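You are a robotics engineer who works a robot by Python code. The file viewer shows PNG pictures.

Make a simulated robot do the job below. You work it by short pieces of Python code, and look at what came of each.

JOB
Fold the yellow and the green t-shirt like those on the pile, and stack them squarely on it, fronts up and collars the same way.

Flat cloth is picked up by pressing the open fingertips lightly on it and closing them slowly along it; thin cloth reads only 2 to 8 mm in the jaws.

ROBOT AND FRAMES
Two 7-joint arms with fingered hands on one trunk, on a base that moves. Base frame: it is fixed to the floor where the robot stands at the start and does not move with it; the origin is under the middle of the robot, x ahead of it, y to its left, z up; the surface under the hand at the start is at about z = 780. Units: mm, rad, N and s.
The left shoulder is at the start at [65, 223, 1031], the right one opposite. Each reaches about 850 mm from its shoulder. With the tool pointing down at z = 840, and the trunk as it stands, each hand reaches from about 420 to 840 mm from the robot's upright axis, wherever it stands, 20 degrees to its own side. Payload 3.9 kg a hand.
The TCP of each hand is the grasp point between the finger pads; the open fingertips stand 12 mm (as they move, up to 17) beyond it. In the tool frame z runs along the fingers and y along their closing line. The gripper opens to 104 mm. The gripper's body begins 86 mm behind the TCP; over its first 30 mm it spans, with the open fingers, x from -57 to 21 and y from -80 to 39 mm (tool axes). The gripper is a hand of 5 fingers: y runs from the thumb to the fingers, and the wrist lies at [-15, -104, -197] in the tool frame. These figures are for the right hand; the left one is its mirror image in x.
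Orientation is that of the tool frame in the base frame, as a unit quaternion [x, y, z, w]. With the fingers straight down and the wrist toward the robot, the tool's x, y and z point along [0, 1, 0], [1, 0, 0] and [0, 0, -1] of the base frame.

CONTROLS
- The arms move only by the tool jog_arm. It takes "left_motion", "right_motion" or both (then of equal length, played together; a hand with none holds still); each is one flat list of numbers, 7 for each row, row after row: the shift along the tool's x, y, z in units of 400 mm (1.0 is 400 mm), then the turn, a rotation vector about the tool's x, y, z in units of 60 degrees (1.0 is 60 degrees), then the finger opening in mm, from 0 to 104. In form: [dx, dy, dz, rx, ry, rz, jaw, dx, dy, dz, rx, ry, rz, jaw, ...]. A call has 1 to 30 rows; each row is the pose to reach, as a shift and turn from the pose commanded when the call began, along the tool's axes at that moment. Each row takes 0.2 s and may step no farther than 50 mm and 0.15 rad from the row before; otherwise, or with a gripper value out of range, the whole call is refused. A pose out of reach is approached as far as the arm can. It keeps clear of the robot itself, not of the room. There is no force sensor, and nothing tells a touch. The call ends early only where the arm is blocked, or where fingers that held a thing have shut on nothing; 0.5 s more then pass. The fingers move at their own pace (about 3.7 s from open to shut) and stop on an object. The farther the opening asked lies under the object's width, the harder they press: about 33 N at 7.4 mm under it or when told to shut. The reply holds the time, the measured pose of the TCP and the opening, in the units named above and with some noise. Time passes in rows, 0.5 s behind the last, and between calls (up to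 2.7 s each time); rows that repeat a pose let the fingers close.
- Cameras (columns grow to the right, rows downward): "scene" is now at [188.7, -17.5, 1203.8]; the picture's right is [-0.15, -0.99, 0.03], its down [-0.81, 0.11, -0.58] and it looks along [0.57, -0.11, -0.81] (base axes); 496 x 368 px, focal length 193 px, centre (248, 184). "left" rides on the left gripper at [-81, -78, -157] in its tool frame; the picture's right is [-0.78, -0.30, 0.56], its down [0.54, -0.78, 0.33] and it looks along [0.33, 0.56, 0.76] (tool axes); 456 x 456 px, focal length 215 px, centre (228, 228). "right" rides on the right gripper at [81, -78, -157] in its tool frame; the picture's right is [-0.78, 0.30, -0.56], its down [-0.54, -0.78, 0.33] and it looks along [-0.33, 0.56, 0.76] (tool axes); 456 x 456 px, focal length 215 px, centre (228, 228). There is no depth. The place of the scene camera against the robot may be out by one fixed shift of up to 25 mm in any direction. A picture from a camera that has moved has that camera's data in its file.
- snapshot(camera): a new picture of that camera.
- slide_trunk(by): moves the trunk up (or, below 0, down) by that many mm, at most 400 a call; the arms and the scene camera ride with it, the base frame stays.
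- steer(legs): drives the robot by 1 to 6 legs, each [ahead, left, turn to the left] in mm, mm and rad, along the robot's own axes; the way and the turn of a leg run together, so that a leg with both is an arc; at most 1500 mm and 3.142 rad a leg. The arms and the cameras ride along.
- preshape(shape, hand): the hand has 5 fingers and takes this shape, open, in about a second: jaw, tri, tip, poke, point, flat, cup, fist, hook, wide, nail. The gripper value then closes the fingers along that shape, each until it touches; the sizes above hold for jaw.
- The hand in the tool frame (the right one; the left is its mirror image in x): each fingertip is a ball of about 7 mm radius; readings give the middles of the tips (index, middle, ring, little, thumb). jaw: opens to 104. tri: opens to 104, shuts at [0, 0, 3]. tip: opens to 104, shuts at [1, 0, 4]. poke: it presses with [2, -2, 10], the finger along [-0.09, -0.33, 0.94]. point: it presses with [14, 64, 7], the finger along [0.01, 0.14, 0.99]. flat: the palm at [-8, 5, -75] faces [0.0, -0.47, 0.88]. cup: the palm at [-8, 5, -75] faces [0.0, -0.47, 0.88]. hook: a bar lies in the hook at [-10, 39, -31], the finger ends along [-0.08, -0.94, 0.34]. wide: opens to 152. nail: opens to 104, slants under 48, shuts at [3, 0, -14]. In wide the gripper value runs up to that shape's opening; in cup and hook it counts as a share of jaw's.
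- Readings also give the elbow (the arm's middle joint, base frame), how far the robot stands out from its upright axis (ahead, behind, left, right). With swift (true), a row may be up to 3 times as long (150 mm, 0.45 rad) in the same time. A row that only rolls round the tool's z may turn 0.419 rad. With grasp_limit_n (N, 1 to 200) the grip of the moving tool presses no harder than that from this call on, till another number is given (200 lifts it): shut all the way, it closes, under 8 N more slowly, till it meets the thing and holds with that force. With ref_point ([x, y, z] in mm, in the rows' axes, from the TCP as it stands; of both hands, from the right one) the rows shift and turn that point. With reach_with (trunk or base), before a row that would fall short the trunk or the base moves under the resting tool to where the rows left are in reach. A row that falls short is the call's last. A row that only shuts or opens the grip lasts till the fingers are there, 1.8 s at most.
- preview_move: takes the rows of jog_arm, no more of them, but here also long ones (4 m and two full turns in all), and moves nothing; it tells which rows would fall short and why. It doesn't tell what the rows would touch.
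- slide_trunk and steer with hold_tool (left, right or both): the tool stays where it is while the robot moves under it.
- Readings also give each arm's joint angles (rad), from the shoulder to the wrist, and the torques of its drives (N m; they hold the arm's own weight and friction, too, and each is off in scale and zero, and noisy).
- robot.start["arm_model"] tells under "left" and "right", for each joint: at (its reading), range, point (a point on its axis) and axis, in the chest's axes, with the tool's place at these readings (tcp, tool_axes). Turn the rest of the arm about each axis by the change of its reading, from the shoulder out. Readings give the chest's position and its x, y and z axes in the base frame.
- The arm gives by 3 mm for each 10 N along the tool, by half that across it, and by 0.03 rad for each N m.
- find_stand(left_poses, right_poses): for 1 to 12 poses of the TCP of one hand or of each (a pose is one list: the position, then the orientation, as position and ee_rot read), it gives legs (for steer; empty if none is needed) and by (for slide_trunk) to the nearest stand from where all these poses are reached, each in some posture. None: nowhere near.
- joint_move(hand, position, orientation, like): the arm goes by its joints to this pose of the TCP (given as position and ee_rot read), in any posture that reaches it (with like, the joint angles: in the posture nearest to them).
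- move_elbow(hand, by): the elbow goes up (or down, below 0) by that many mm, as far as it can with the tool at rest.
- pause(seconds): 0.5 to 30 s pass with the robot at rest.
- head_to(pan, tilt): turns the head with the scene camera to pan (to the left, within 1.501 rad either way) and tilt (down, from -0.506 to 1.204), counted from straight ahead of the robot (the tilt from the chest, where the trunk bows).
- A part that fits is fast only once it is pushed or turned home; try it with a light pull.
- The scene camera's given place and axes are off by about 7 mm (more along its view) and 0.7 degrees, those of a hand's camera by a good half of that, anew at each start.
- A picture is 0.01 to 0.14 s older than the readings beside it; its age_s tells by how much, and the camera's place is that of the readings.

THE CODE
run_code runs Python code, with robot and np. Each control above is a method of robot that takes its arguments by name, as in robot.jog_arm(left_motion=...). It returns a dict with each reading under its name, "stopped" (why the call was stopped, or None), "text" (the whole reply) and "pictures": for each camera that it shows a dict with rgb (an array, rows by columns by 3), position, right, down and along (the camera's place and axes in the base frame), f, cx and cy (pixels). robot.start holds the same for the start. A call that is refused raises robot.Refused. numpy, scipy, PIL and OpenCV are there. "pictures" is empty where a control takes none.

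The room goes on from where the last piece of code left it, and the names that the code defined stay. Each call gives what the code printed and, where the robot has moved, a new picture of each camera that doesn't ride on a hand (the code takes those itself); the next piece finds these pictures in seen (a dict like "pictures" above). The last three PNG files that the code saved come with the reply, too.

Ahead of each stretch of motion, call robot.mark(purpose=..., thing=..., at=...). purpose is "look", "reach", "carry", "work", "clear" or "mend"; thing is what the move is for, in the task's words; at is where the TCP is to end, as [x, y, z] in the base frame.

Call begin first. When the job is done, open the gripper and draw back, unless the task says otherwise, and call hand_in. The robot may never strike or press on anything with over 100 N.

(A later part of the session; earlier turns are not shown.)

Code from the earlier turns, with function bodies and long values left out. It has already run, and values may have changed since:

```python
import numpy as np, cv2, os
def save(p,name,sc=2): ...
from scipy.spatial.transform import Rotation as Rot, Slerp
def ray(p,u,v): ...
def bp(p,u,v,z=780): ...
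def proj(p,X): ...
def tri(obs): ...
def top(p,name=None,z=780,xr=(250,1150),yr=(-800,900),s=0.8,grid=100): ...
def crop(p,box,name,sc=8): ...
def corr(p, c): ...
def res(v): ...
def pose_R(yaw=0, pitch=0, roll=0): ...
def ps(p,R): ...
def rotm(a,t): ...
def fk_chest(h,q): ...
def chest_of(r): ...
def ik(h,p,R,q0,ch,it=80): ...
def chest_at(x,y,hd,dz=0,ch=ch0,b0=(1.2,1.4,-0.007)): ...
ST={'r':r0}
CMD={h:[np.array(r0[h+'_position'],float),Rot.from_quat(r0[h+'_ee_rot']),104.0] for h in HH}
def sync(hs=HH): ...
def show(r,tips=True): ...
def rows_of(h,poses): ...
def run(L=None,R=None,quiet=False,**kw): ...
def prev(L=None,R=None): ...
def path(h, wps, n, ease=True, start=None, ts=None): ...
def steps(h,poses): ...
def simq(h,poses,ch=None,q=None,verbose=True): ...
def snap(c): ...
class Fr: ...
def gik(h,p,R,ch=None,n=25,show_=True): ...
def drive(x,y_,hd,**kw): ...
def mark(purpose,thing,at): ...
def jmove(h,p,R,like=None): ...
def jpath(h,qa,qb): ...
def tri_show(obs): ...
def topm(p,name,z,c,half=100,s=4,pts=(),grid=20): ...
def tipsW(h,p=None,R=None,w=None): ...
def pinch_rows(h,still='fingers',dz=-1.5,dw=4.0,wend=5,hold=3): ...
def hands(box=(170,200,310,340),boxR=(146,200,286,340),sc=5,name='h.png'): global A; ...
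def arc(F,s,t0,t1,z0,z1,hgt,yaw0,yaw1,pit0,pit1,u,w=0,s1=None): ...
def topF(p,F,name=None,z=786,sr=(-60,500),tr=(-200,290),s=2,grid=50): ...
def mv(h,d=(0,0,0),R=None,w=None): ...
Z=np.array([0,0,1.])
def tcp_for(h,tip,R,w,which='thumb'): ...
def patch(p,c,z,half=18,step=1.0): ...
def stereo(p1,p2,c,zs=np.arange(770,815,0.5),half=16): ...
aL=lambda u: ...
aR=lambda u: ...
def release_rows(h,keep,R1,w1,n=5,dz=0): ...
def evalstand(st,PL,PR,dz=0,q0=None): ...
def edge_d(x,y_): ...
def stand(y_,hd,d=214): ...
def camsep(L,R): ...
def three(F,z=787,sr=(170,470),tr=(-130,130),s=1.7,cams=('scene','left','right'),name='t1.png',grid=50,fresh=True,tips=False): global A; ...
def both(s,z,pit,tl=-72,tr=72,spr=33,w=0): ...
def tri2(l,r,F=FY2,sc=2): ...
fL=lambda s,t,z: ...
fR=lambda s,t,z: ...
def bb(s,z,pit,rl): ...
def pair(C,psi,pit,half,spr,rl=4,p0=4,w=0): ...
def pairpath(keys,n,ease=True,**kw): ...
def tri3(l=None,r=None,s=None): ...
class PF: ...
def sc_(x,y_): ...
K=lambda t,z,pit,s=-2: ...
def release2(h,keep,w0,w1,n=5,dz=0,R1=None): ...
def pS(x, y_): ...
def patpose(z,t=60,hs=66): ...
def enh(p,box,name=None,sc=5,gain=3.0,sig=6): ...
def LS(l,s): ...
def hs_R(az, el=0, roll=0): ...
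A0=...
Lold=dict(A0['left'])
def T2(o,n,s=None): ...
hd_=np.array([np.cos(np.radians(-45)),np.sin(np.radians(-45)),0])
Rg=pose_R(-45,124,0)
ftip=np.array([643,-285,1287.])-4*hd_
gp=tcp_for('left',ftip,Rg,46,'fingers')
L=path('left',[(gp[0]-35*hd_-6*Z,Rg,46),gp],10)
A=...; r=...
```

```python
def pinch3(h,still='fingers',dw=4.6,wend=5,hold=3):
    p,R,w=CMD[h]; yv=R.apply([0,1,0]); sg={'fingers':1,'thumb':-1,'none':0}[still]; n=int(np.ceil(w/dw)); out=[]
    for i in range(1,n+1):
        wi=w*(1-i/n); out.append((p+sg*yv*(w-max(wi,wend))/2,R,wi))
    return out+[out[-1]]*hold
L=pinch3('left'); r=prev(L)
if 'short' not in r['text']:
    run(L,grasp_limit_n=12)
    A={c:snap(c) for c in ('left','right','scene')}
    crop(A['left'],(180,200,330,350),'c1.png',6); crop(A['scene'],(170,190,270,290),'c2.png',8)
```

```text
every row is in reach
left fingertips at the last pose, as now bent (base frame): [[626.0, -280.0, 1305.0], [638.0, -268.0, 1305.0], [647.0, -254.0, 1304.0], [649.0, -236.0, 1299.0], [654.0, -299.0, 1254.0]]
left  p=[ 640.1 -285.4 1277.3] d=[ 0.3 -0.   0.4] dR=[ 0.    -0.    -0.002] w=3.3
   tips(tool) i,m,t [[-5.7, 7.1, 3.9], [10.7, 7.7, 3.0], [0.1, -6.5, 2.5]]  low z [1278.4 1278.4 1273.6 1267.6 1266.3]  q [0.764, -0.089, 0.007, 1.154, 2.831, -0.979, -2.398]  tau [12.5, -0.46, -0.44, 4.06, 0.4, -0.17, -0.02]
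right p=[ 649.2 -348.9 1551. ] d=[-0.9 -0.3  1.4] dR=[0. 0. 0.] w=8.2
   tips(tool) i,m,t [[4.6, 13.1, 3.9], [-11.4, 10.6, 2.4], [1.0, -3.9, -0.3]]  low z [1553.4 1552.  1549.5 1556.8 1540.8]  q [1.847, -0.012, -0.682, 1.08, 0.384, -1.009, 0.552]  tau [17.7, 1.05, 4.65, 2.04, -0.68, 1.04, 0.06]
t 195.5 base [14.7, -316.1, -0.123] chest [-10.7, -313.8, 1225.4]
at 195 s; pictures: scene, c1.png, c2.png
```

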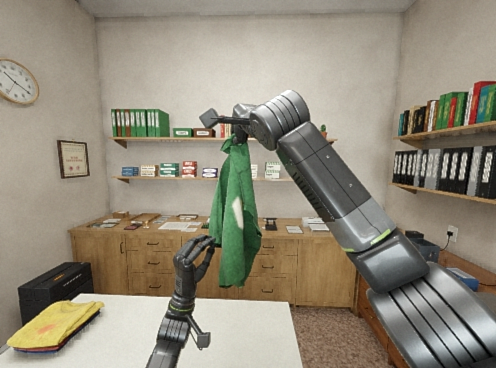

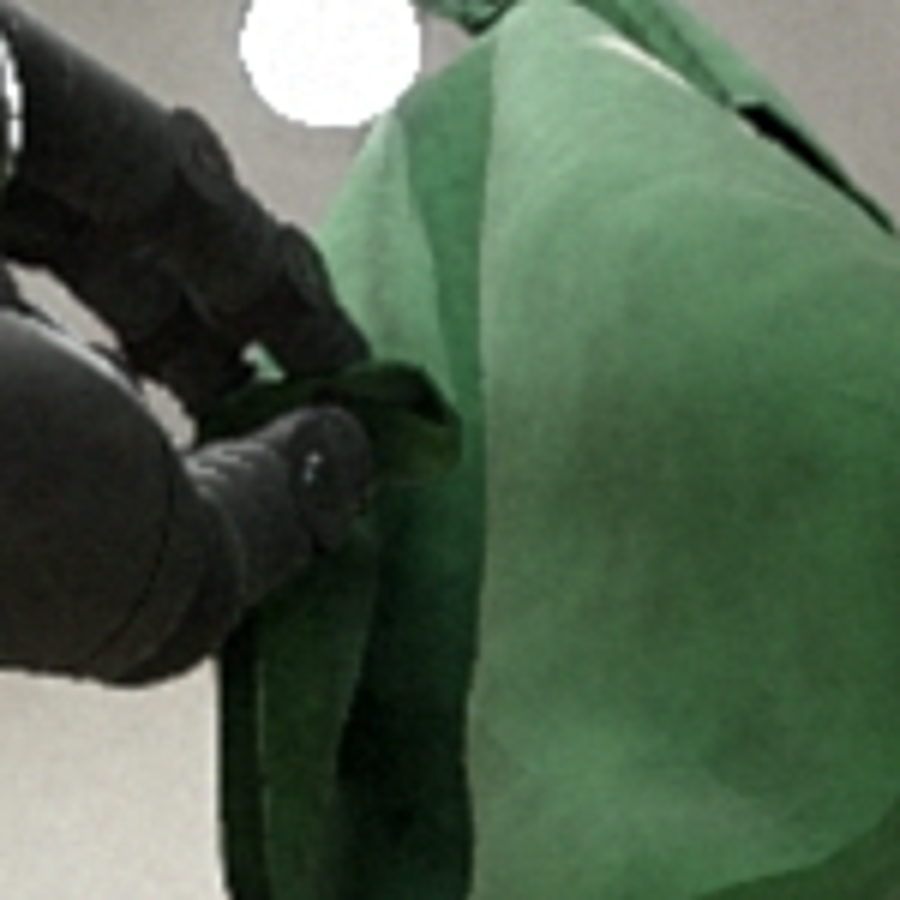

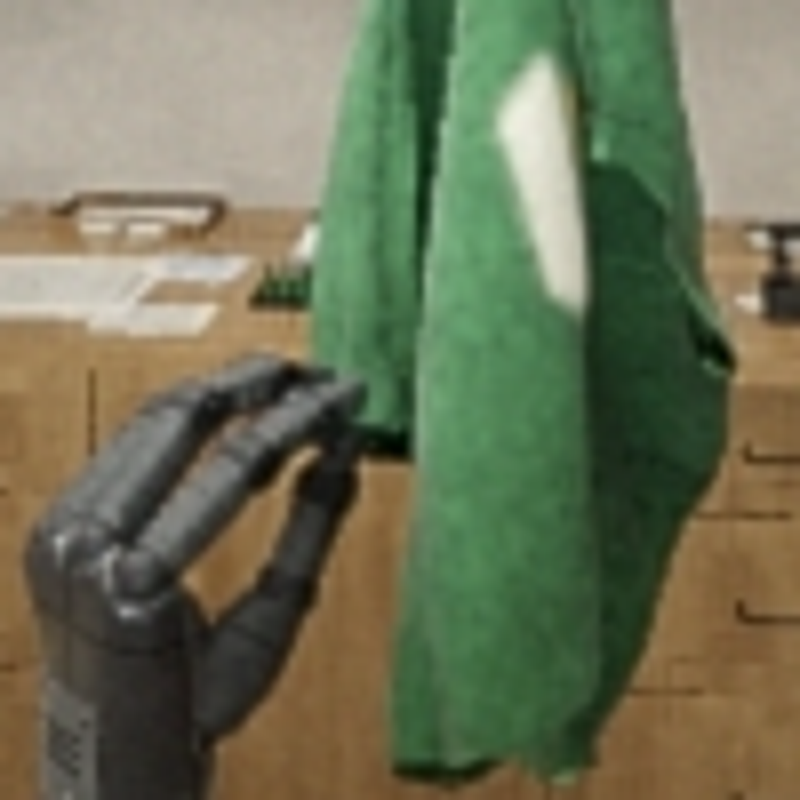

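```python
pl0,pr0=CMD['left'][0].copy(),CMD['right'][0].copy()
eL=(np.array([640,-215,1330.]),pose_R(-38,50,0),0); eR=(np.array([606,-498,1330.]),pose_R(15,48,0),0)
L=path('left',[([636,-238,1290],pose_R(-42,90,0),0),eL],18); R=path('right',[([632,-432,1465],pose_R(13,54,0),0),eR],18)
print([int(np.linalg.norm(a[0]-b[0])) for a,b in zip(L,R)],steps('left',L),steps('right',R)); simq('left',L); simq('right',R)
r=prev(L,R)
```

```text
[277, 273, 270, 267, 265, 263, 262, 261, 260, 260, 261, 264, 267, 270, 274, 278, 282, 285] (np.float64(6.7558705667581815), 0.08980125025471106) (np.float64(18.473003974806566), 0.015505188360395926)
left err 0.0 margin 0.08 [ 1.24  0.68 -0.49  1.68  1.06 -0.92  0.15] elbow [ 327.   70. 1153.]
right err 0.0 margin 0.49 [ 1.53  0.7  -0.98  1.76  0.72 -0.92  0.75] elbow [ 237. -766. 1224.]
every row is in reach
left fingertips at the last pose, as now bent (base frame): [[642.0, -225.0, 1334.0], [652.0, -211.0, 1335.0], [659.0, -196.0, 1333.0], [662.0, -178.0, 1343.0], [638.0, -214.0, 1325.0]]
right fingertips at the last pose, as now bent (base frame): [[615.0, -490.0, 1338.0], [617.0, -506.0, 1337.0], [616.0, -523.0, 1334.0], [612.0, -539.0, 1345.0], [601.0, -497.0, 1328.0]]
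at 195 s; pictures: scene
```

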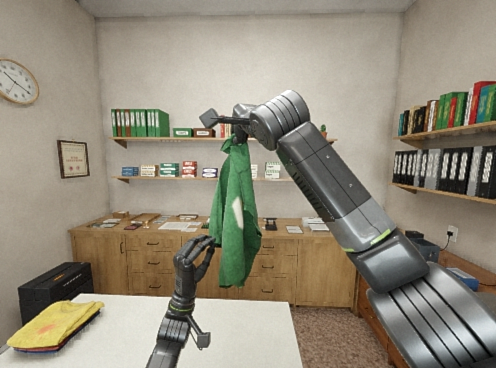

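```python
import inspect
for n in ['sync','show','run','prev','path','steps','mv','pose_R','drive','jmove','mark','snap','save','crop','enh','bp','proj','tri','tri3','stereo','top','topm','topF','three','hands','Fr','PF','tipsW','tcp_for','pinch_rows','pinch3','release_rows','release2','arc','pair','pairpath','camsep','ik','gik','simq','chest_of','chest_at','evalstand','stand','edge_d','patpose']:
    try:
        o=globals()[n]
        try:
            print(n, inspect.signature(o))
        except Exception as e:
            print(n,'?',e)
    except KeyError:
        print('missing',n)
print(CMD)
print(len(L),len(R))
s=snap('scene'); save(s['rgb'],'s.png') if False else None
```

```text
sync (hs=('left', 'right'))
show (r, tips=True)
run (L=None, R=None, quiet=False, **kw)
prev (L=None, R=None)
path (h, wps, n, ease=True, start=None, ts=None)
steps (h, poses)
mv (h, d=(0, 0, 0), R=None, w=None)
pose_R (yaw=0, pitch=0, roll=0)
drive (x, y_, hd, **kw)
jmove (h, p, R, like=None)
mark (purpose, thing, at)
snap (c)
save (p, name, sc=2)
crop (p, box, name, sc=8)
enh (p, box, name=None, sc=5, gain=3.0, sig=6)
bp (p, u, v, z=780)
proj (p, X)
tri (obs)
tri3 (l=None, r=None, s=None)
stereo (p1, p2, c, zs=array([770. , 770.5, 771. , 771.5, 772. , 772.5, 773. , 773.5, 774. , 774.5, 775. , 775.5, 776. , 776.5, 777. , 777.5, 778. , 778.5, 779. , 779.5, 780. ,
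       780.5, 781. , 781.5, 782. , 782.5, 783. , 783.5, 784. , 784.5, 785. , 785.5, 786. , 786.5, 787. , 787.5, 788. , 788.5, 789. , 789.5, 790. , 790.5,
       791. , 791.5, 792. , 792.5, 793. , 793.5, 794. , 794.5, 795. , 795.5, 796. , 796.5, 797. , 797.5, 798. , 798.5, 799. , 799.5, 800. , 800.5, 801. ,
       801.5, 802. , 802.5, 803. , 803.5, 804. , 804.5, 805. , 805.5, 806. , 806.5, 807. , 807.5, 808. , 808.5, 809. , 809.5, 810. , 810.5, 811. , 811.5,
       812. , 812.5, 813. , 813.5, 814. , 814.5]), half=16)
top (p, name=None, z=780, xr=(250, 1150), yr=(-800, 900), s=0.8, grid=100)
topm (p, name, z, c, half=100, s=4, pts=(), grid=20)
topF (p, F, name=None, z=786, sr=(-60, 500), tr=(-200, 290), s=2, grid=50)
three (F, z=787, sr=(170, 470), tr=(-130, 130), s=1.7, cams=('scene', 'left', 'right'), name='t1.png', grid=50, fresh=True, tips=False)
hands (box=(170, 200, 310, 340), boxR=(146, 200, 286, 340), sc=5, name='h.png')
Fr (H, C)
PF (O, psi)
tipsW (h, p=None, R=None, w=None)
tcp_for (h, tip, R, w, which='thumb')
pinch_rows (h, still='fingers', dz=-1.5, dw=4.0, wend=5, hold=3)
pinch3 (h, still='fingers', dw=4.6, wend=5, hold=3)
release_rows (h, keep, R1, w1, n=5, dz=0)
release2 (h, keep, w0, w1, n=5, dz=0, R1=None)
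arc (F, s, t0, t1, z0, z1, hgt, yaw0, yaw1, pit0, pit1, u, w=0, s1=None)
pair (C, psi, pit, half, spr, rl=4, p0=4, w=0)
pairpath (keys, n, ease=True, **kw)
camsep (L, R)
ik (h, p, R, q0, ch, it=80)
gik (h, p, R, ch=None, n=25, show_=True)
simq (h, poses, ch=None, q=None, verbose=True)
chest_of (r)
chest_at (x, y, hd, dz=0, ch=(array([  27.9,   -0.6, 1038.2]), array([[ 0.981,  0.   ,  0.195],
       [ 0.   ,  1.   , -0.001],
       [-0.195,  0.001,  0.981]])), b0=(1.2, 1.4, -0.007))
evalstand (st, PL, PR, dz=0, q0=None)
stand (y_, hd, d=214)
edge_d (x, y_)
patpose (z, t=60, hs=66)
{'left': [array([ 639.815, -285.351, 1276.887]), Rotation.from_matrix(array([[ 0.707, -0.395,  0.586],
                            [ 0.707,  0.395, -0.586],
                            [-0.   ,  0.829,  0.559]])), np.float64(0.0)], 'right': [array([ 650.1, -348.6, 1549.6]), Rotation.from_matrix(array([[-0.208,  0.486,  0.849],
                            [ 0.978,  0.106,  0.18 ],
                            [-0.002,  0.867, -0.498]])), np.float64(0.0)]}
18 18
at 195 s; pictures: none, as the robot has not moved
```

```python
from PIL import Image
ps={c:snap(c) for c in ('scene','left','right')}
save(ps['scene'],'s.png',2)
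im=np.hstack([ps['left']['rgb'],ps['right']['rgb']])
Image.fromarray(im).resize((im.shape[1]*2,im.shape[0]*2),Image.BICUBIC).save('h.png')
r=ST['r']
print(r['text'][:2500])
for a,b in zip(L,R):
    print(np.round(a[0]),np.round(b[0]),np.round(np.linalg.norm(a[0]-b[0])))
```

```text
t: 195.5
left_position: [640.1, -285.4, 1277.3]
left_ee_rot: [0.434, 0.179, 0.337, 0.816]
left_grip_width: 3.3
left_shape: jaw
left_fingertips: [[-5.7, 7.1, 3.9], [10.7, 7.7, 3.0], [26.8, 3.1, 1.2], [42.4, 5.3, -12.7], [0.1, -6.5, 2.5]]
left_joint angles: [0.764, -0.089, 0.007, 1.154, 2.831, -0.979, -2.398]
left_joint torques: [12.5, -0.46, -0.44, 4.06, 0.4, -0.17, -0.02]
left_elbow: [286.0, -154.0, 1001.0]
right_position: [649.2, -348.9, 1551.0]
right_ee_rot: [0.544, 0.673, 0.389, 0.316]
right_grip_width: 8.2
right_shape: jaw
right_fingertips: [[4.6, 13.1, 3.9], [-11.4, 10.6, 2.4], [-26.1, 6.9, 1.1], [-42.2, 7.5, -12.5], [1.0, -3.9, -0.3]]
right_joint angles: [1.847, -0.012, -0.682, 1.08, 0.384, -1.009, 0.552]
right_joint torques: [17.7, 1.05, 4.65, 2.04, -0.68, 1.04, 0.06]
right_elbow: [311.0, -561.0, 1326.0]
left joints allow a turn about the tool's z of: [1.571, -0.524]
trunk travel left (down, up): [-340.0, 51.0]
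robot x, y, heading: [14.7, -316.1, -0.123]
stands out: [660.0, 340.0, 280.0, 290.0]
chest position: [-10.7, -313.8, 1225.4]
chest axes: [[0.9927, -0.1202, -0.0133], [0.1202, 0.9927, -0.0003], [0.0132, -0.0013, 0.9999]]
head pan, tilt: [0.049, 0.122]
[ 639. -281. 1277.] [ 649. -356. 1544.] 277.0
[ 639. -276. 1278.] [ 647. -364. 1537.] 274.0
[ 638. -270. 1279.] [ 645. -374. 1528.] 271.0
[ 638. -264. 1280.] [ 643. -385. 1518.] 268.0
[ 637. -257. 1282.] [ 641. -397. 1507.] 265.0
[ 637. -251. 1284.] [ 638. -408. 1495.] 263.0
[ 636. -245. 1286.] [ 635. -420. 1481.] 262.0
[ 636. -240. 1289.] [ 632. -431. 1467.] 261.0
[ 636. -236. 1292.] [ 629. -441. 1452.] 260.0
[ 636. -231. 1295.] [ 626. -450. 1437.] 261.0
[ 636. -228. 1300.] [ 623. -459. 1421.] 262.0
[ 637. -224. 1304.] [ 620. -468. 1405.] 264.0
[ 637. -221. 1309.] [ 617. -475. 1390.] 267.0
[ 638. -219. 1314.] [ 614. -482. 1375.] 271.0
[ 638. -217. 1319.] [ 612. -487. 1362.] 275.0
[ 639. -216. 1323.] [ 610. -492. 1349.] 279.0
[ 640. -215. 1327.] [ 608. -495. 1339.] 282.0
[ 640. -215. 1330.] [ 606. -498. 1330.] 285.0
at 195 s; pictures: s.png, h.png
```

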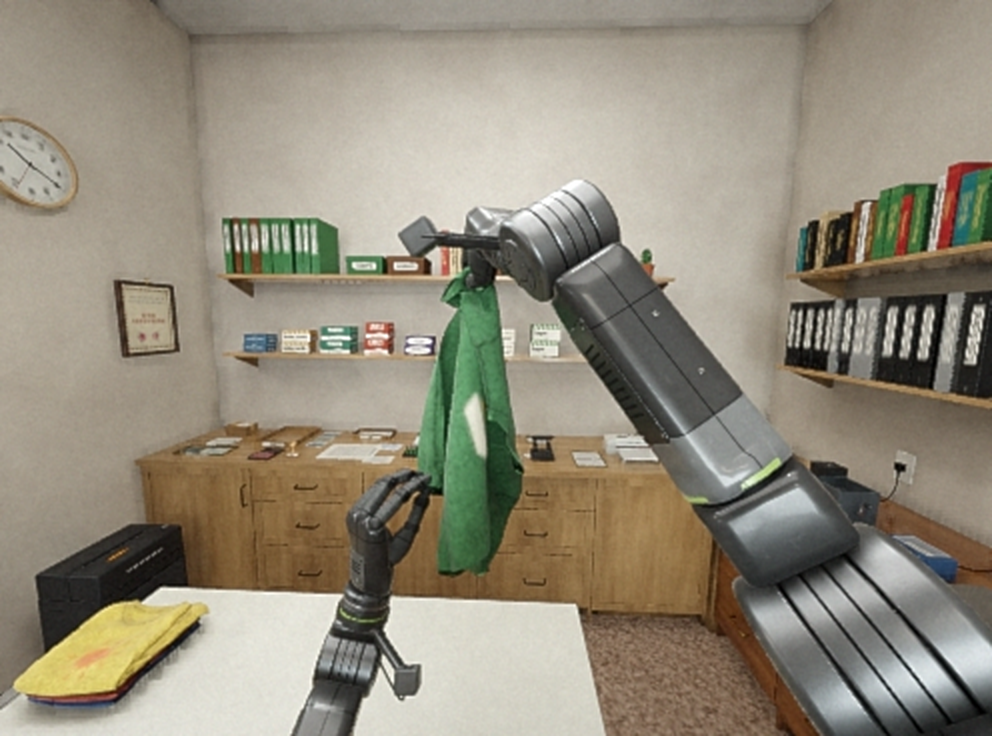

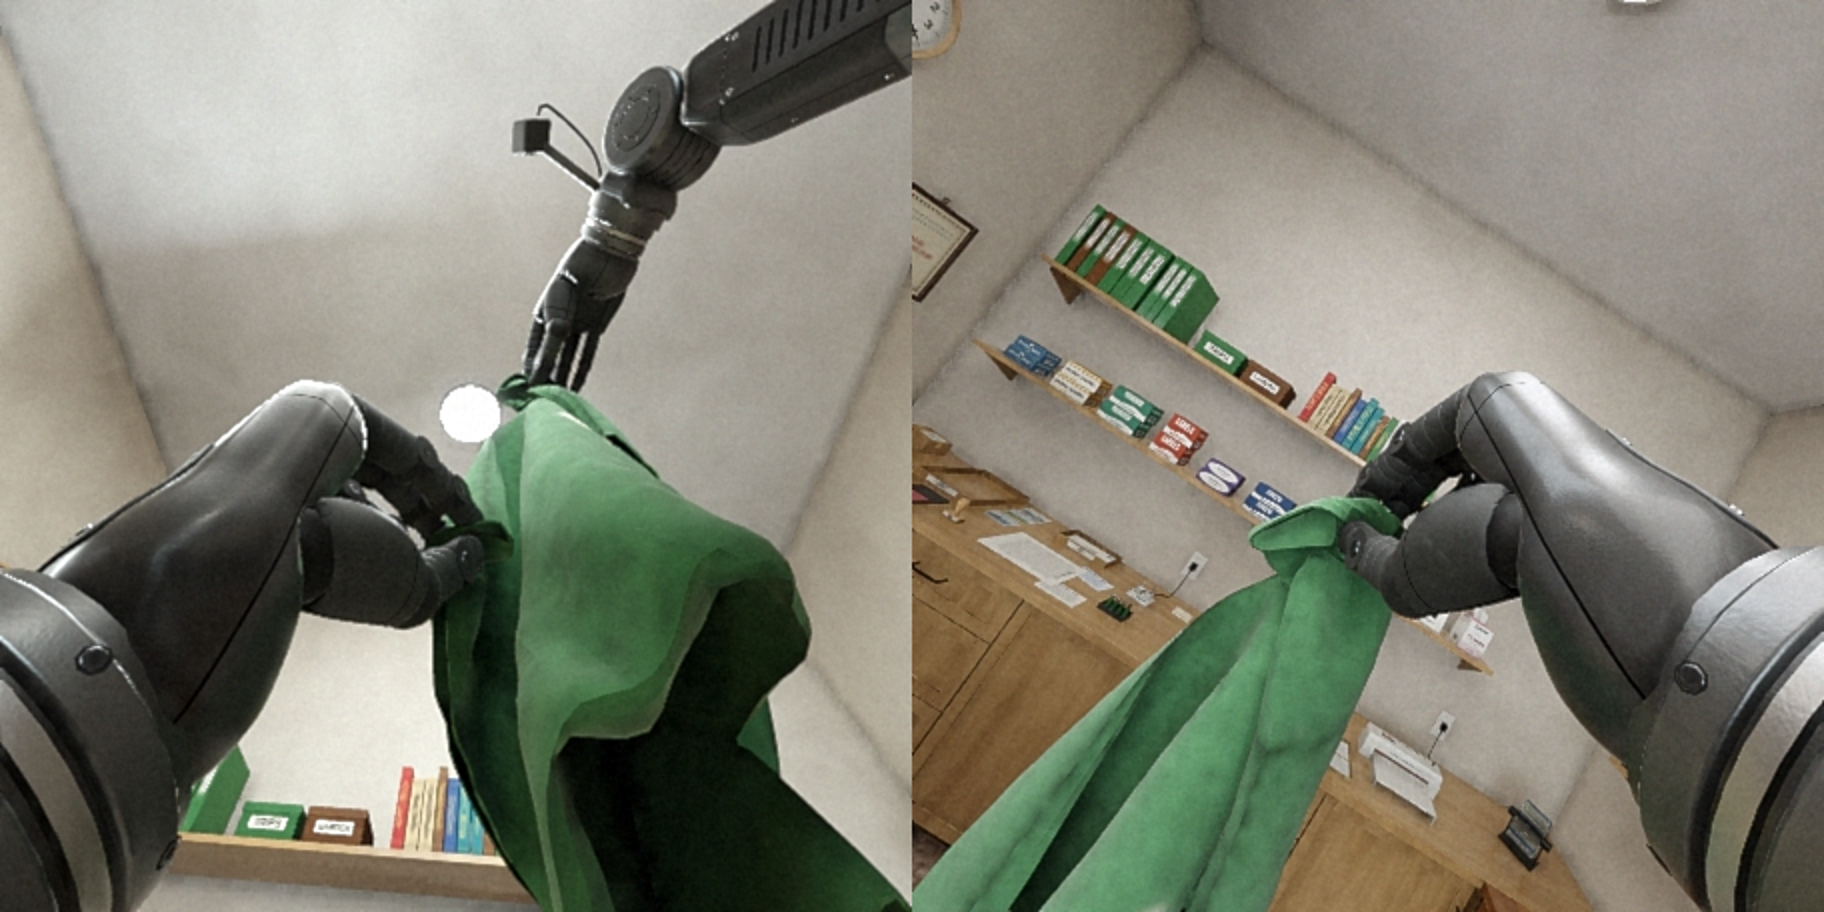

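```python
mark('work','green t-shirt',[606,-498,1330])
r=run(L,R)
ps={c:snap(c) for c in ('scene','left','right')}
save(ps['scene'],'s.png',2)
im=np.hstack([ps['left']['rgb'],ps['right']['rgb']])
Image.fromarray(im).resize((im.shape[1]*2,im.shape[0]*2),Image.BICUBIC).save('h.png')
```

```text
left  p=[ 639.6 -215.5 1331.2] d=[-0.4 -0.5  1.2] dR=[ 0.003 -0.003  0.004] w=1.7
   tips(tool) i,m,t [[-7.5, 7.2, 3.9], [10.7, 7.1, 2.8], [0.1, -6.6, 2.4]]  low z [1327.2 1327.9 1325.3 1334.6 1317.6]  q [2.494, 0.824, -2.377, 1.686, 2.882, 0.072, -0.75]  tau [9.96, -5.01, 6.97, -3.17, 0.13, 0.97, 0.05]
right p=[ 604.1 -498.3 1330.5] d=[-1.9 -0.3  0.5] dR=[0.003 0.003 0.002] w=8.1
   tips(tool) i,m,t [[4.6, 13.1, 3.9], [-11.4, 10.6, 2.4], [1.0, -3.9, -0.3]]  low z [1330.6 1329.7 1327.8 1337.3 1320.8]  q [1.295, 0.489, -0.572, 1.77, 0.639, -1.133, 0.469]  tau [15.84, 1.33, 6.17, 1.31, -0.62, 1.07, -0.01]
t 200.2 base [14.7, -316.1, -0.123] chest [-11.2, -313.6, 1223.7]
at 200 s; pictures: scene, s.png, h.png
```

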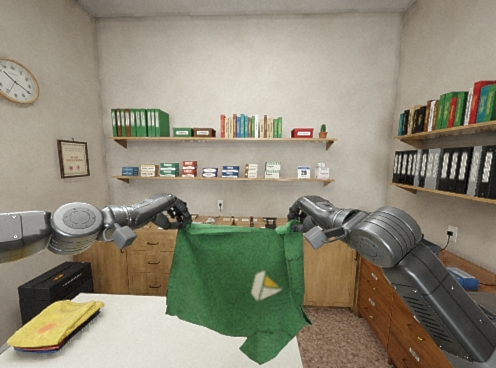

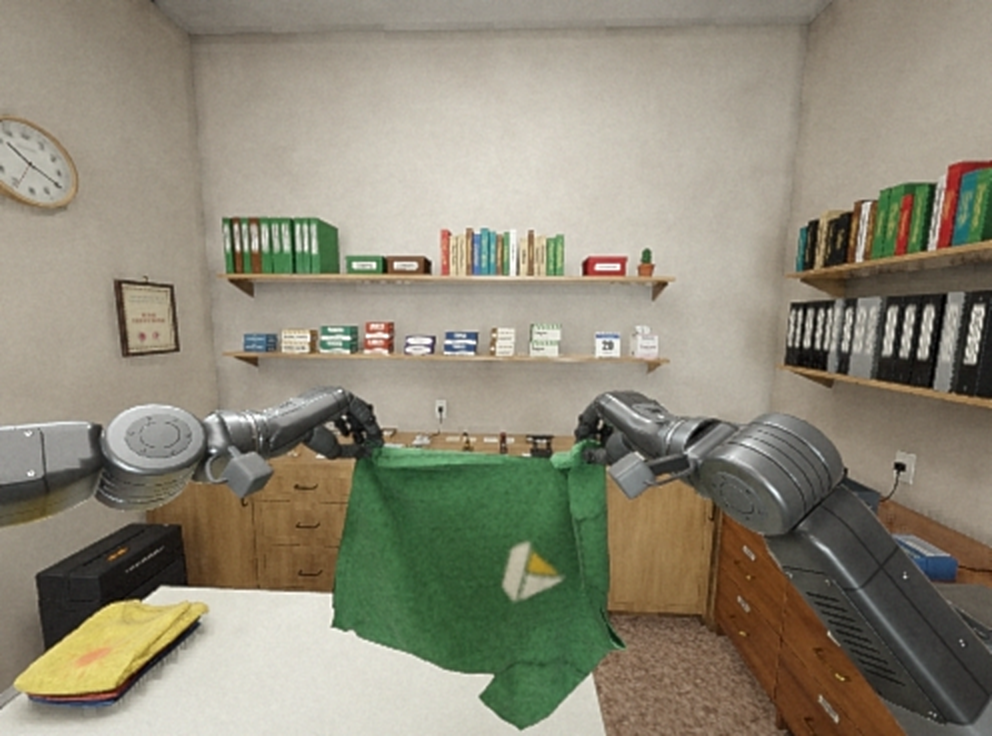

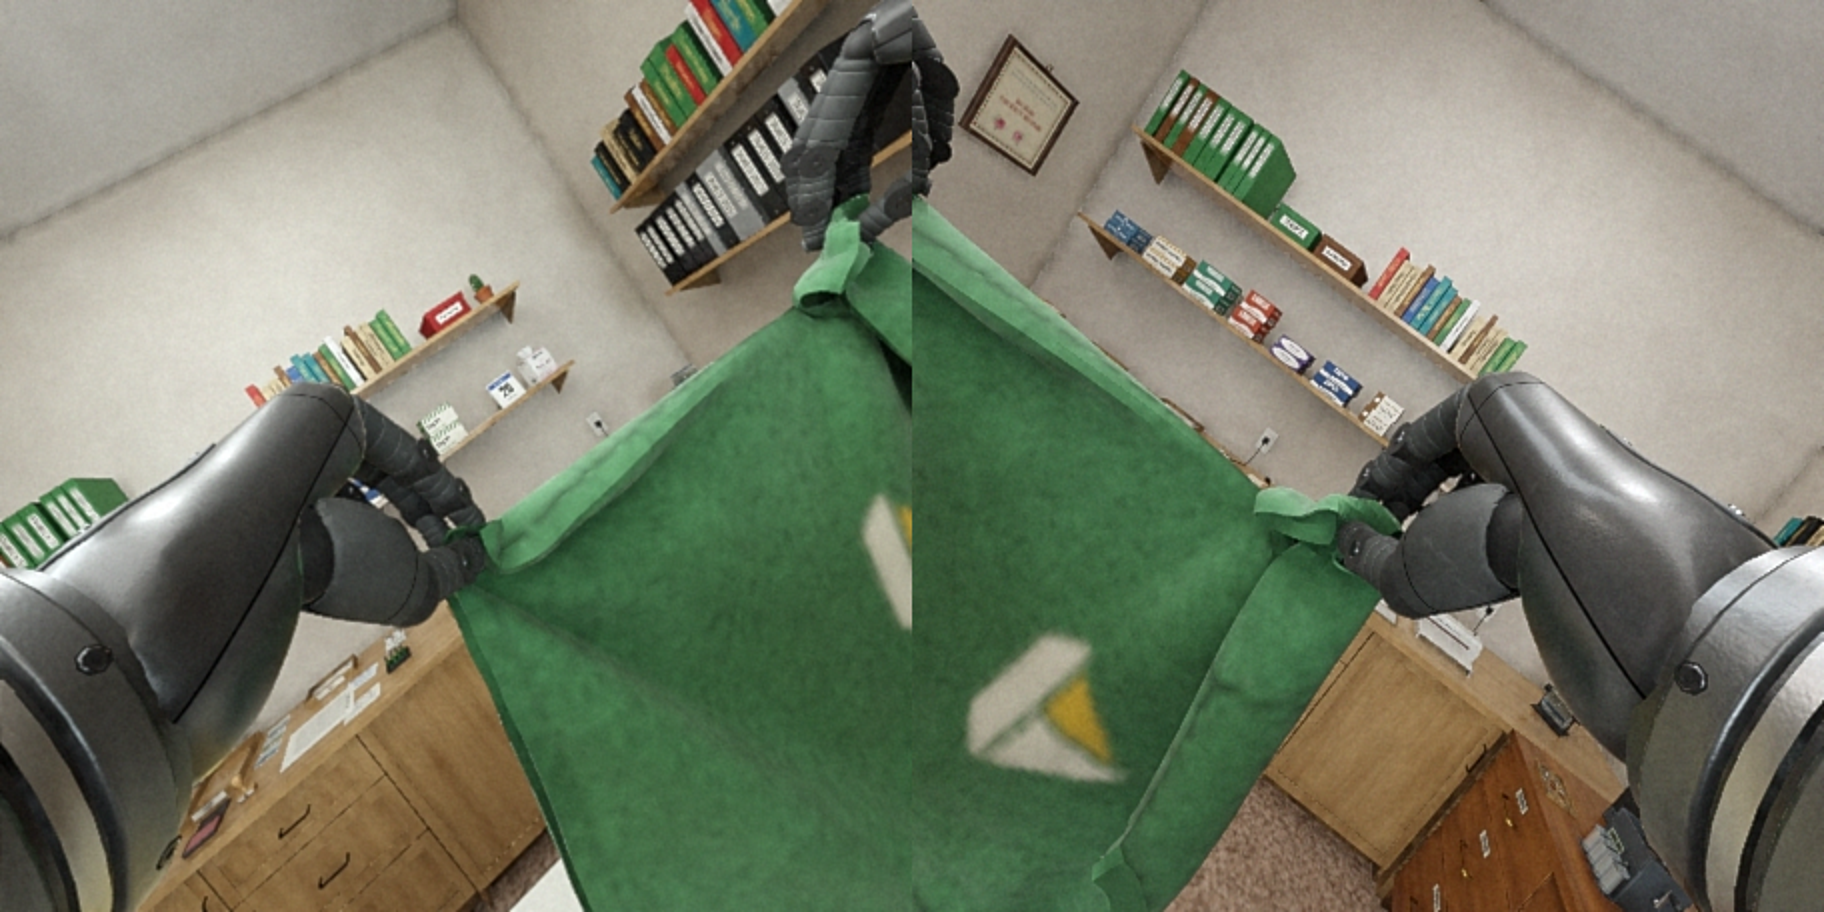

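```python
crop(ps['scene'],(150,200,330,368),'c1.png',7)
enh(ps['right'],(0,200,280,456),'c2.png',4,2.0,8)
crop(ps['left'],(170,220,300,330),'c3.png',8)
print(ST['r']['left_elbow'],ST['r']['right_elbow'])
```

```text
[234.0, 114.0, 1399.0] [267.0, -718.0, 1156.0]
at 200 s; pictures: c1.png, c2.png, c3.png
```

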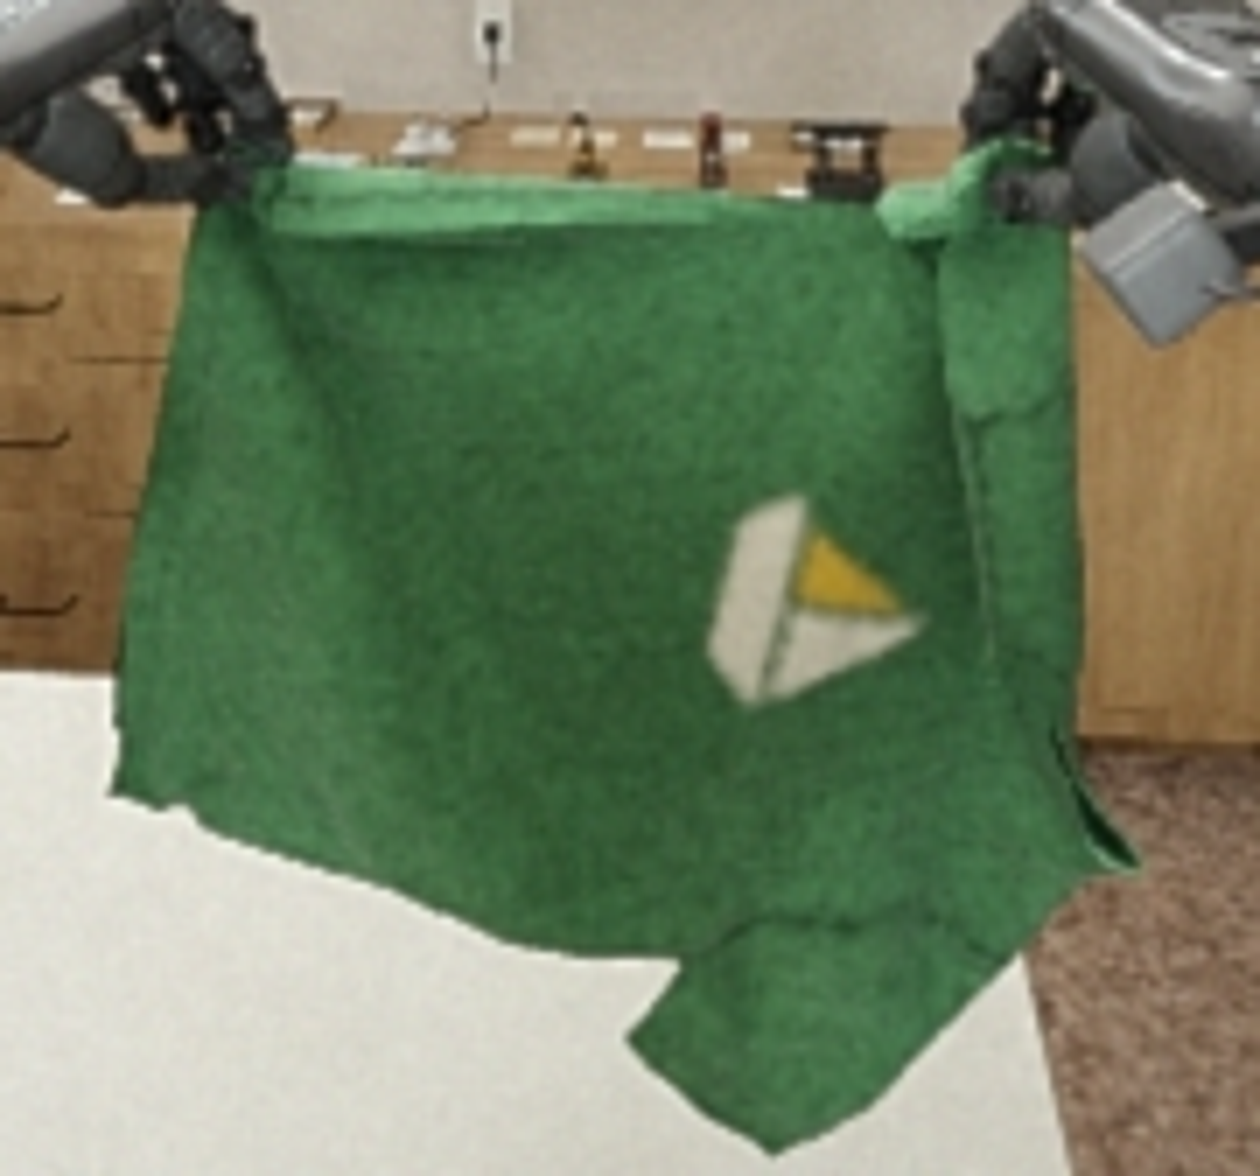

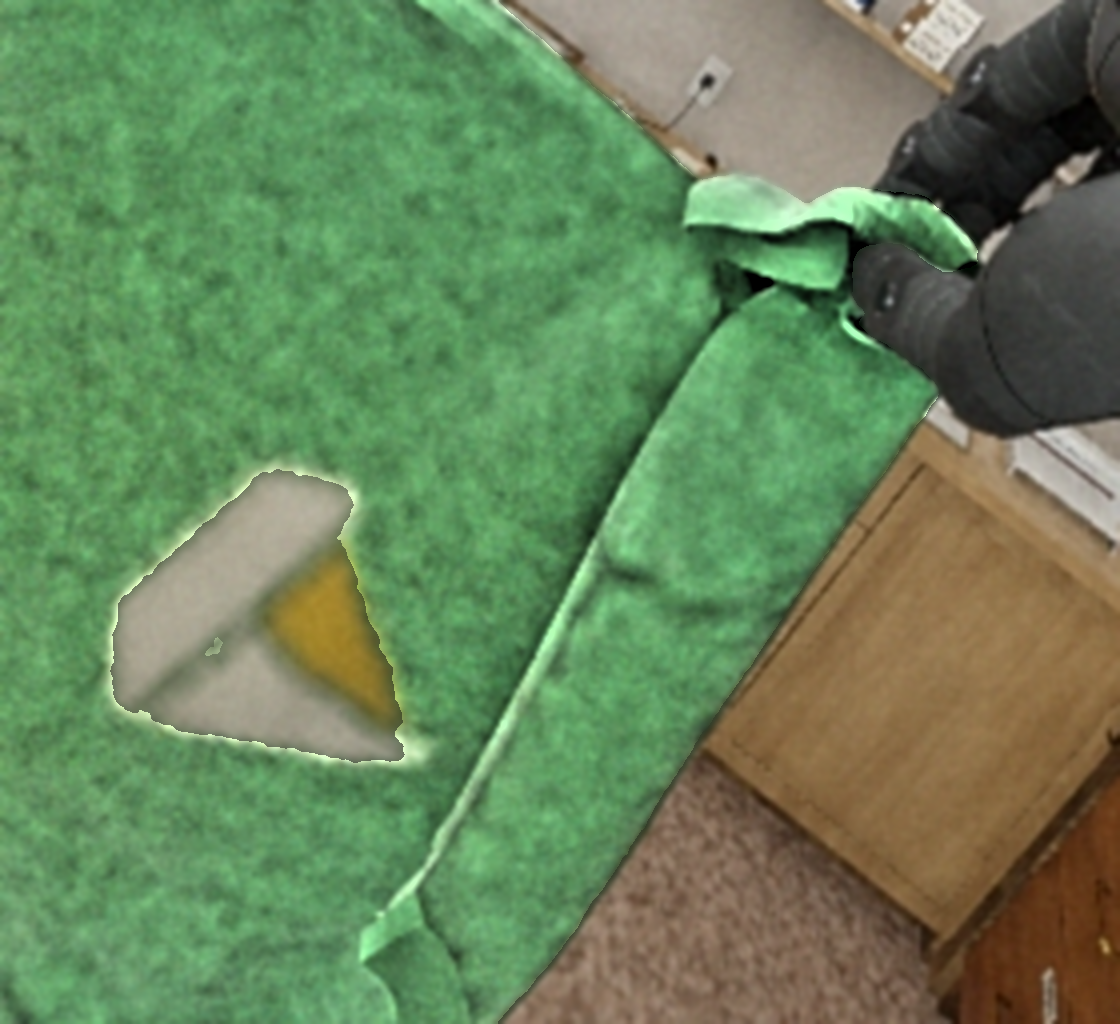

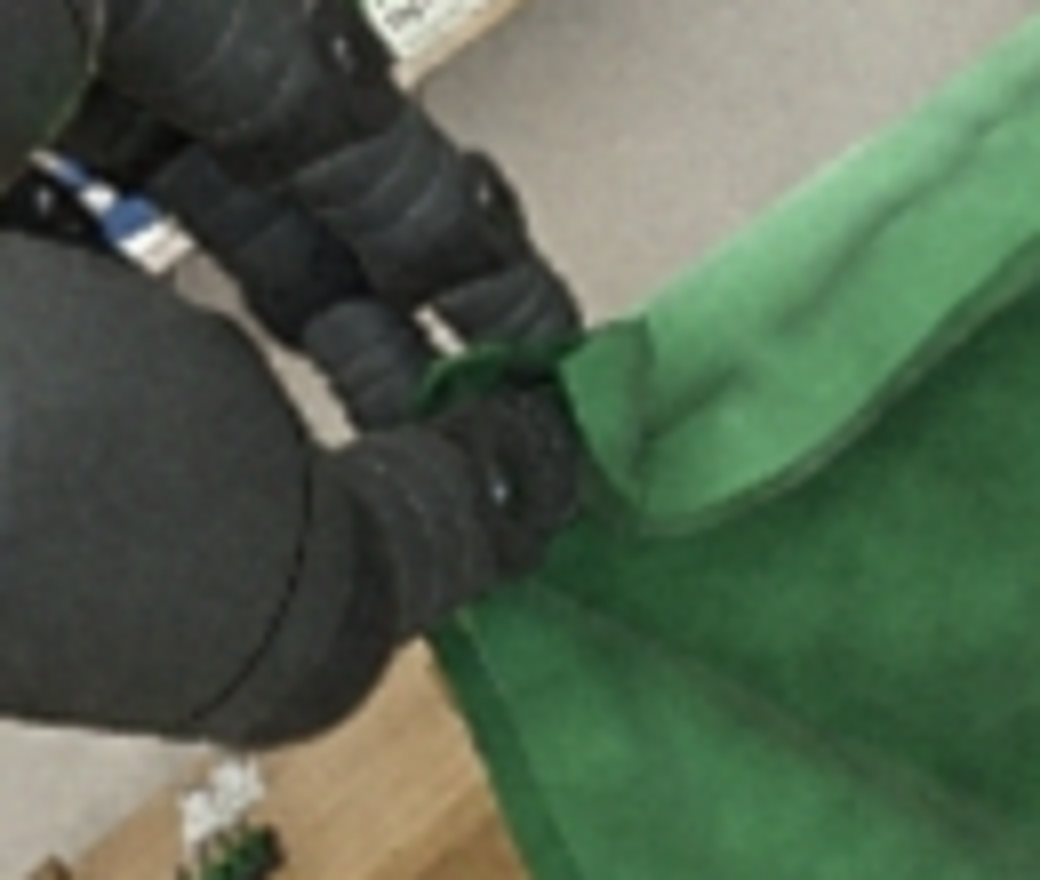

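```python
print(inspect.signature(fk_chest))
r=ST['r']; ch=chest_of(r)
qL=np.array(r['left_joint angles']); qR=np.array(r['right_joint angles'])
def jac(h,q):
    x,Rx,pts,axs=fk_chest(h,q)
    J=np.vstack([np.cross(axs,x-pts).T/300,np.array(axs).T])
    return x,Rx,pts,axs,J
def nulltrace(h,q,ch,sign,n=200,st=0.04,every=10):
    q=q.copy(); x0,R0,_,_,J=jac(h,q); nv=np.linalg.svd(J)[2][-1]*sign
    for i in range(n):
        x,Rx,pts,axs,J=jac(h,q)
        v=np.linalg.svd(J)[2][-1]
        if v@nv<0: v=-v
        nv=v
        e=np.r_[(x0-x)/300,Rot.from_matrix(R0@Rx.T).as_rotvec()]
        q=q+st*v+np.linalg.pinv(J)@e
        if i%every==0: print(np.round(q,2),np.round(ch[0]+ch[1]@pts[3]))
for sg in (1,-1):
    print('sign',sg); nulltrace('left',qL,ch,sg,n=170)
```

```text
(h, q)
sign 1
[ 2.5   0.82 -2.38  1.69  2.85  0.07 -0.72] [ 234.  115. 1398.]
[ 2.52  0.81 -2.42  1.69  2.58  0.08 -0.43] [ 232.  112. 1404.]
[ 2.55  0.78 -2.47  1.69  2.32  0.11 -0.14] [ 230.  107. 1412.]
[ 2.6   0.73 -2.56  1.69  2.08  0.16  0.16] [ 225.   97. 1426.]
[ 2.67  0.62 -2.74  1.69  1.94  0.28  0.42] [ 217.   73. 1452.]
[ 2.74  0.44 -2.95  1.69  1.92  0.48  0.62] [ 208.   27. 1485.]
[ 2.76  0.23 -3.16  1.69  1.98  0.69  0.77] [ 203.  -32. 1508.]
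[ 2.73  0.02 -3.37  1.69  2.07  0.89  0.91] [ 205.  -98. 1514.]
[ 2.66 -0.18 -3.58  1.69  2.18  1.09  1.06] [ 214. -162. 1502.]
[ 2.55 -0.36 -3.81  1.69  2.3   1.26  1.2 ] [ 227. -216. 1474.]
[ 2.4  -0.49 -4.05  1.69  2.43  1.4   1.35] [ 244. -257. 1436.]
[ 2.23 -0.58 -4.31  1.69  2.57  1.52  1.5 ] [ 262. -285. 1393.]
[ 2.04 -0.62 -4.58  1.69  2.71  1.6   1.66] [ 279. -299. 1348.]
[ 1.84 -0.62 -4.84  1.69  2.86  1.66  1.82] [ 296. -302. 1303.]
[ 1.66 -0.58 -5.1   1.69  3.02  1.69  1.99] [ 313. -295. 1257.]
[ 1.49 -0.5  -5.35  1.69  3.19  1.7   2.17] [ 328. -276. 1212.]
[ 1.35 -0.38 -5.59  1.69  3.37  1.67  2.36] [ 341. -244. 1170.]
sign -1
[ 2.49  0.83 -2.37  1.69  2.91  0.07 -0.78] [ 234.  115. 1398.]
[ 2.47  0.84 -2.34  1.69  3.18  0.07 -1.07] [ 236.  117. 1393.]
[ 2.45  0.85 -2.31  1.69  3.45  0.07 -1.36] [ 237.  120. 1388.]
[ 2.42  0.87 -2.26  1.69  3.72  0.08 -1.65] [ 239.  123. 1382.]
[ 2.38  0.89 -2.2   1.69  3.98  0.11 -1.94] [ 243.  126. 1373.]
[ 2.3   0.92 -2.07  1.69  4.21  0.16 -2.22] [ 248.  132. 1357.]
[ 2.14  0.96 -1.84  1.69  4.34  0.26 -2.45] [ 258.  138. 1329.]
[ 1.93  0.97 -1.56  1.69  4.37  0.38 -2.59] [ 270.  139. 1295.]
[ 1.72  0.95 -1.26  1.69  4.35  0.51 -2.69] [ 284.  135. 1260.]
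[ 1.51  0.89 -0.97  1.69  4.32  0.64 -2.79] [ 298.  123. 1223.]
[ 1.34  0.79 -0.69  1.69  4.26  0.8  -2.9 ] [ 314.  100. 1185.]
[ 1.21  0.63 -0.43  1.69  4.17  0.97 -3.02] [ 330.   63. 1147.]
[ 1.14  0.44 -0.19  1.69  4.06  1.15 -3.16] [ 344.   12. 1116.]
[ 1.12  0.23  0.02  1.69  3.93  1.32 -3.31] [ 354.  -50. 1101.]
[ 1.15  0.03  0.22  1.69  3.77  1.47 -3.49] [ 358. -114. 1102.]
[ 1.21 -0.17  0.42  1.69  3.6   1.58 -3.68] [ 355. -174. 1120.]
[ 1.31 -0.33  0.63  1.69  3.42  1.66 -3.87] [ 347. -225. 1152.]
at 200 s; pictures: none, as the robot has not moved
```

```python
def fkw(h,q,ch):
    x,Rx,pts,axs=fk_chest(h,q); return ch[0]+ch[1]@x, ch[1]@Rx, ch[0]+ch[1]@pts[3]
pR=CMD['right'][0]
def jsim(h,q0,q1,other,n=11):
    for u in np.linspace(0,1,n):
        q=q0+(q1-q0)*u; x,Rx,el=fkw(h,q,ch)
        print(np.round(x),round(np.linalg.norm(x-other)),np.round(Rx[:,2],2),np.round(el))
print(fkw('left',qL,ch)[0])
for tgt,Rt in [((638,-228,1330),pose_R(-38,35)),((638,-228,1325),pose_R(-30,25))]:
    out=ik('left',np.array(tgt,float),Rt,np.array([2.3,0.85,-2.1,1.69,1.4,-0.4,0.6]),ch)
    print(out)
    jsim('left',qL,out[0],pR)
for yaw in (60,90,110,130):
    for pit in (0,20):
        print('yaw',yaw,'pit',pit); gik('right',np.array([606,-490,1330.]),pose_R(yaw,pit),ch,n=12)
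```

```text
[ 637.803 -214.358 1332.294]
(array([ 1.727,  0.788, -1.108,  1.52 ,  1.37 , -0.913,  0.256]), np.float64(2.67352685852339e-06), np.float64(9.223829954089368e-09), np.float64(0.9927752147313198), array([ 317.943,   93.085, 1267.23 ]))
[ 638. -214. 1332.] 285 [ 0.61 -0.47 -0.64] [ 234.  115. 1398.]
[ 621. -249. 1333.] 249 [ 0.54 -0.52 -0.66] [ 247.  111. 1389.]
[ 605. -275. 1332.] 223 [ 0.48 -0.55 -0.68] [ 259.  108. 1378.]
[ 593. -293. 1331.] 206 [ 0.43 -0.56 -0.7 ] [ 269.  105. 1367.]
[ 585. -303. 1329.] 196 [ 0.4  -0.55 -0.73] [ 280.  102. 1355.]
[ 583. -306. 1328.] 193 [ 0.39 -0.53 -0.75] [ 289.  100. 1342.]
[ 585. -303. 1327.] 196 [ 0.38 -0.5  -0.78] [ 297.   98. 1328.]
[ 593. -294. 1327.] 205 [ 0.39 -0.47 -0.79] [ 304.   96. 1314.]
[ 605. -278. 1328.] 220 [ 0.41 -0.43 -0.8 ] [ 310.   95. 1299.]
[ 621. -256. 1329.] 242 [ 0.43 -0.39 -0.81] [ 314.   94. 1283.]
[ 638. -228. 1330.] 272 [ 0.45 -0.35 -0.82] [ 318.   93. 1267.]
(array([ 1.837,  0.702, -1.189,  1.449,  1.306, -1.124,  0.399]), np.float64(9.662648430191017e-07), np.float64(3.005766258170356e-09), np.float64(0.8826446181236651), array([ 327.175,   69.501, 1296.359]))
[ 638. -214. 1332.] 285 [ 0.61 -0.47 -0.64] [ 234.  115. 1398.]
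[ 620. -250. 1333.] 248 [ 0.53 -0.52 -0.67] [ 246.  109. 1392.]
[ 603. -277. 1332.] 221 [ 0.46 -0.54 -0.71] [ 257.  104. 1385.]
[ 590. -294. 1328.] 205 [ 0.41 -0.52 -0.75] [ 268.   99. 1376.]
[ 583. -303. 1324.] 196 [ 0.37 -0.49 -0.79] [ 279.   94. 1367.]
[ 581. -305. 1321.] 194 [ 0.35 -0.45 -0.82] [ 289.   89. 1357.]
[ 585. -301. 1319.] 198 [ 0.34 -0.4  -0.85] [ 298.   85. 1347.]
[ 594. -292. 1319.] 207 [ 0.34 -0.34 -0.87] [ 306.   81. 1335.]
[ 607. -276. 1320.] 222 [ 0.35 -0.29 -0.89] [ 314.   77. 1323.]
[ 622. -255. 1323.] 244 [ 0.36 -0.25 -0.9 ] [ 321.   73. 1310.]
[ 638. -228. 1325.] 272 [ 0.37 -0.21 -0.91] [ 327.   70. 1296.]
yaw 60 pit 0
yaw 60 pit 20
   [ 1.89  0.39 -1.19  0.73 -1.08  1.36  2.45] 0.55 [ 278. -680. 1326.]
   [ 1.79  0.32 -0.83  0.73  1.74 -1.48 -0.65] 0.53 [ 292. -666. 1302.]
   [ 1.67  0.06  0.03  0.73  0.91 -1.79 -0.73] 0.22 [ 319. -596. 1273.]
   [ 2.19 -0.24  2.08  0.73  1.94  1.69  1.76] 0.16 [ 275. -509. 1400.]
   [ 2.31  0.26 -2.57  0.73 -2.86 -1.19 -1.13] 0.0 [ 238. -642. 1424.]
yaw 90 pit 0
yaw 90 pit 20
yaw 110 pit 0
yaw 110 pit 20
yaw 130 pit 0
yaw 130 pit 20
at 200 s; pictures: none, as the robot has not moved
```

```python
pL=np.array(r['left_position']); pR=np.array(r['right_position'])
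ex=(pR-pL); ex[2]=0; ex/=np.linalg.norm(ex); nx=np.array([-ex[1],ex[0],0])
def onplane(p,u,v,off=0):
    d=np.array(p['along'])+np.array(p['right'])*(u-p['cx'])/p['f']+np.array(p['down'])*(v-p['cy'])/p['f']
    o=np.array(p['position']); k=((pL+nx*off)-o)@nx/(d@nx); return o+k*d
pts={'hem top':(200,205),'corner flap':(265,238),'far hem corner':(112,793),'far armpit':(680,965),'far cuff low':(627,1040),'far cuff up':(775,1155),'far shoulder':(1005,965),'far collar tip':(1138,868),'near collar tip':(995,665),'near shoulder':(955,415),'fold r':(1082,560),'mast':(925,620),'hull a':(800,495),'hull b':(750,708),'near armpit?':(760,200)}
for k,(u,v) in pts.items():
    X=onplane(ps['scene'],150+u/7-0.5,200+v/7-0.5); print(k,round((X-pL)@ex),round(X[2]-pL[2]))
print(nx)
# stereo on the print
for nm,sp,rp in [('mast',(925,620),(412,752)),('hull b',(750,708),(125,705)),('hull a',(800,495),(350,485)),('near collar',(995,665),(412,895)),('near shoulder',(955,415),(600,555))]:
    o=tri([(ps['scene'],150+sp[0]/7-0.5,200+sp[1]/7-0.5),(ps['right'],rp[0]/4-0.5,200+rp[1]/4-0.5)])
    X=o[0] if isinstance(o,tuple) else o
    print(nm,o,round((X-pL)@ex),round((X-pL)@nx),round(X[2]-pL[2]))
```

```text
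hem top -21 -15
corner flap 3 -28
far hem corner -68 -265
far armpit 163 -331
far cuff low 142 -367
far cuff up 203 -417
far shoulder 293 -324
far collar tip 343 -278
near collar tip 284 -193
near shoulder 265 -91
fold r 316 -148
mast 257 -176
hull a 208 -125
hull b 190 -216
near armpit? 191 -8
[ 0.992 -0.125  0.   ]
mast (array([ 618.69 , -473.597, 1147.373]), [array([0., 0.]), array([-0. , -0.1])]) 259 11 -184
hull b (array([ 624.77 , -405.46 , 1107.899]), [array([0.1, 0.1]), array([ 0.1, -0.5])]) 190 9 -223
hull a (array([ 616.809, -422.491, 1203.244]), [array([0.1, 0.2]), array([ 0.2, -0.6])]) 208 3 -128
near collar (array([ 589.864, -492.056, 1149.456]), [array([-0.2, -0.1]), array([0.2, 0.8])]) 281 -15 -182
near shoulder (array([ 594.606, -477.907, 1244.002]), [array([1., 1.]), array([-0.1, -4.2])]) 266 -12 -87
at 200 s; pictures: none, as the robot has not moved
```

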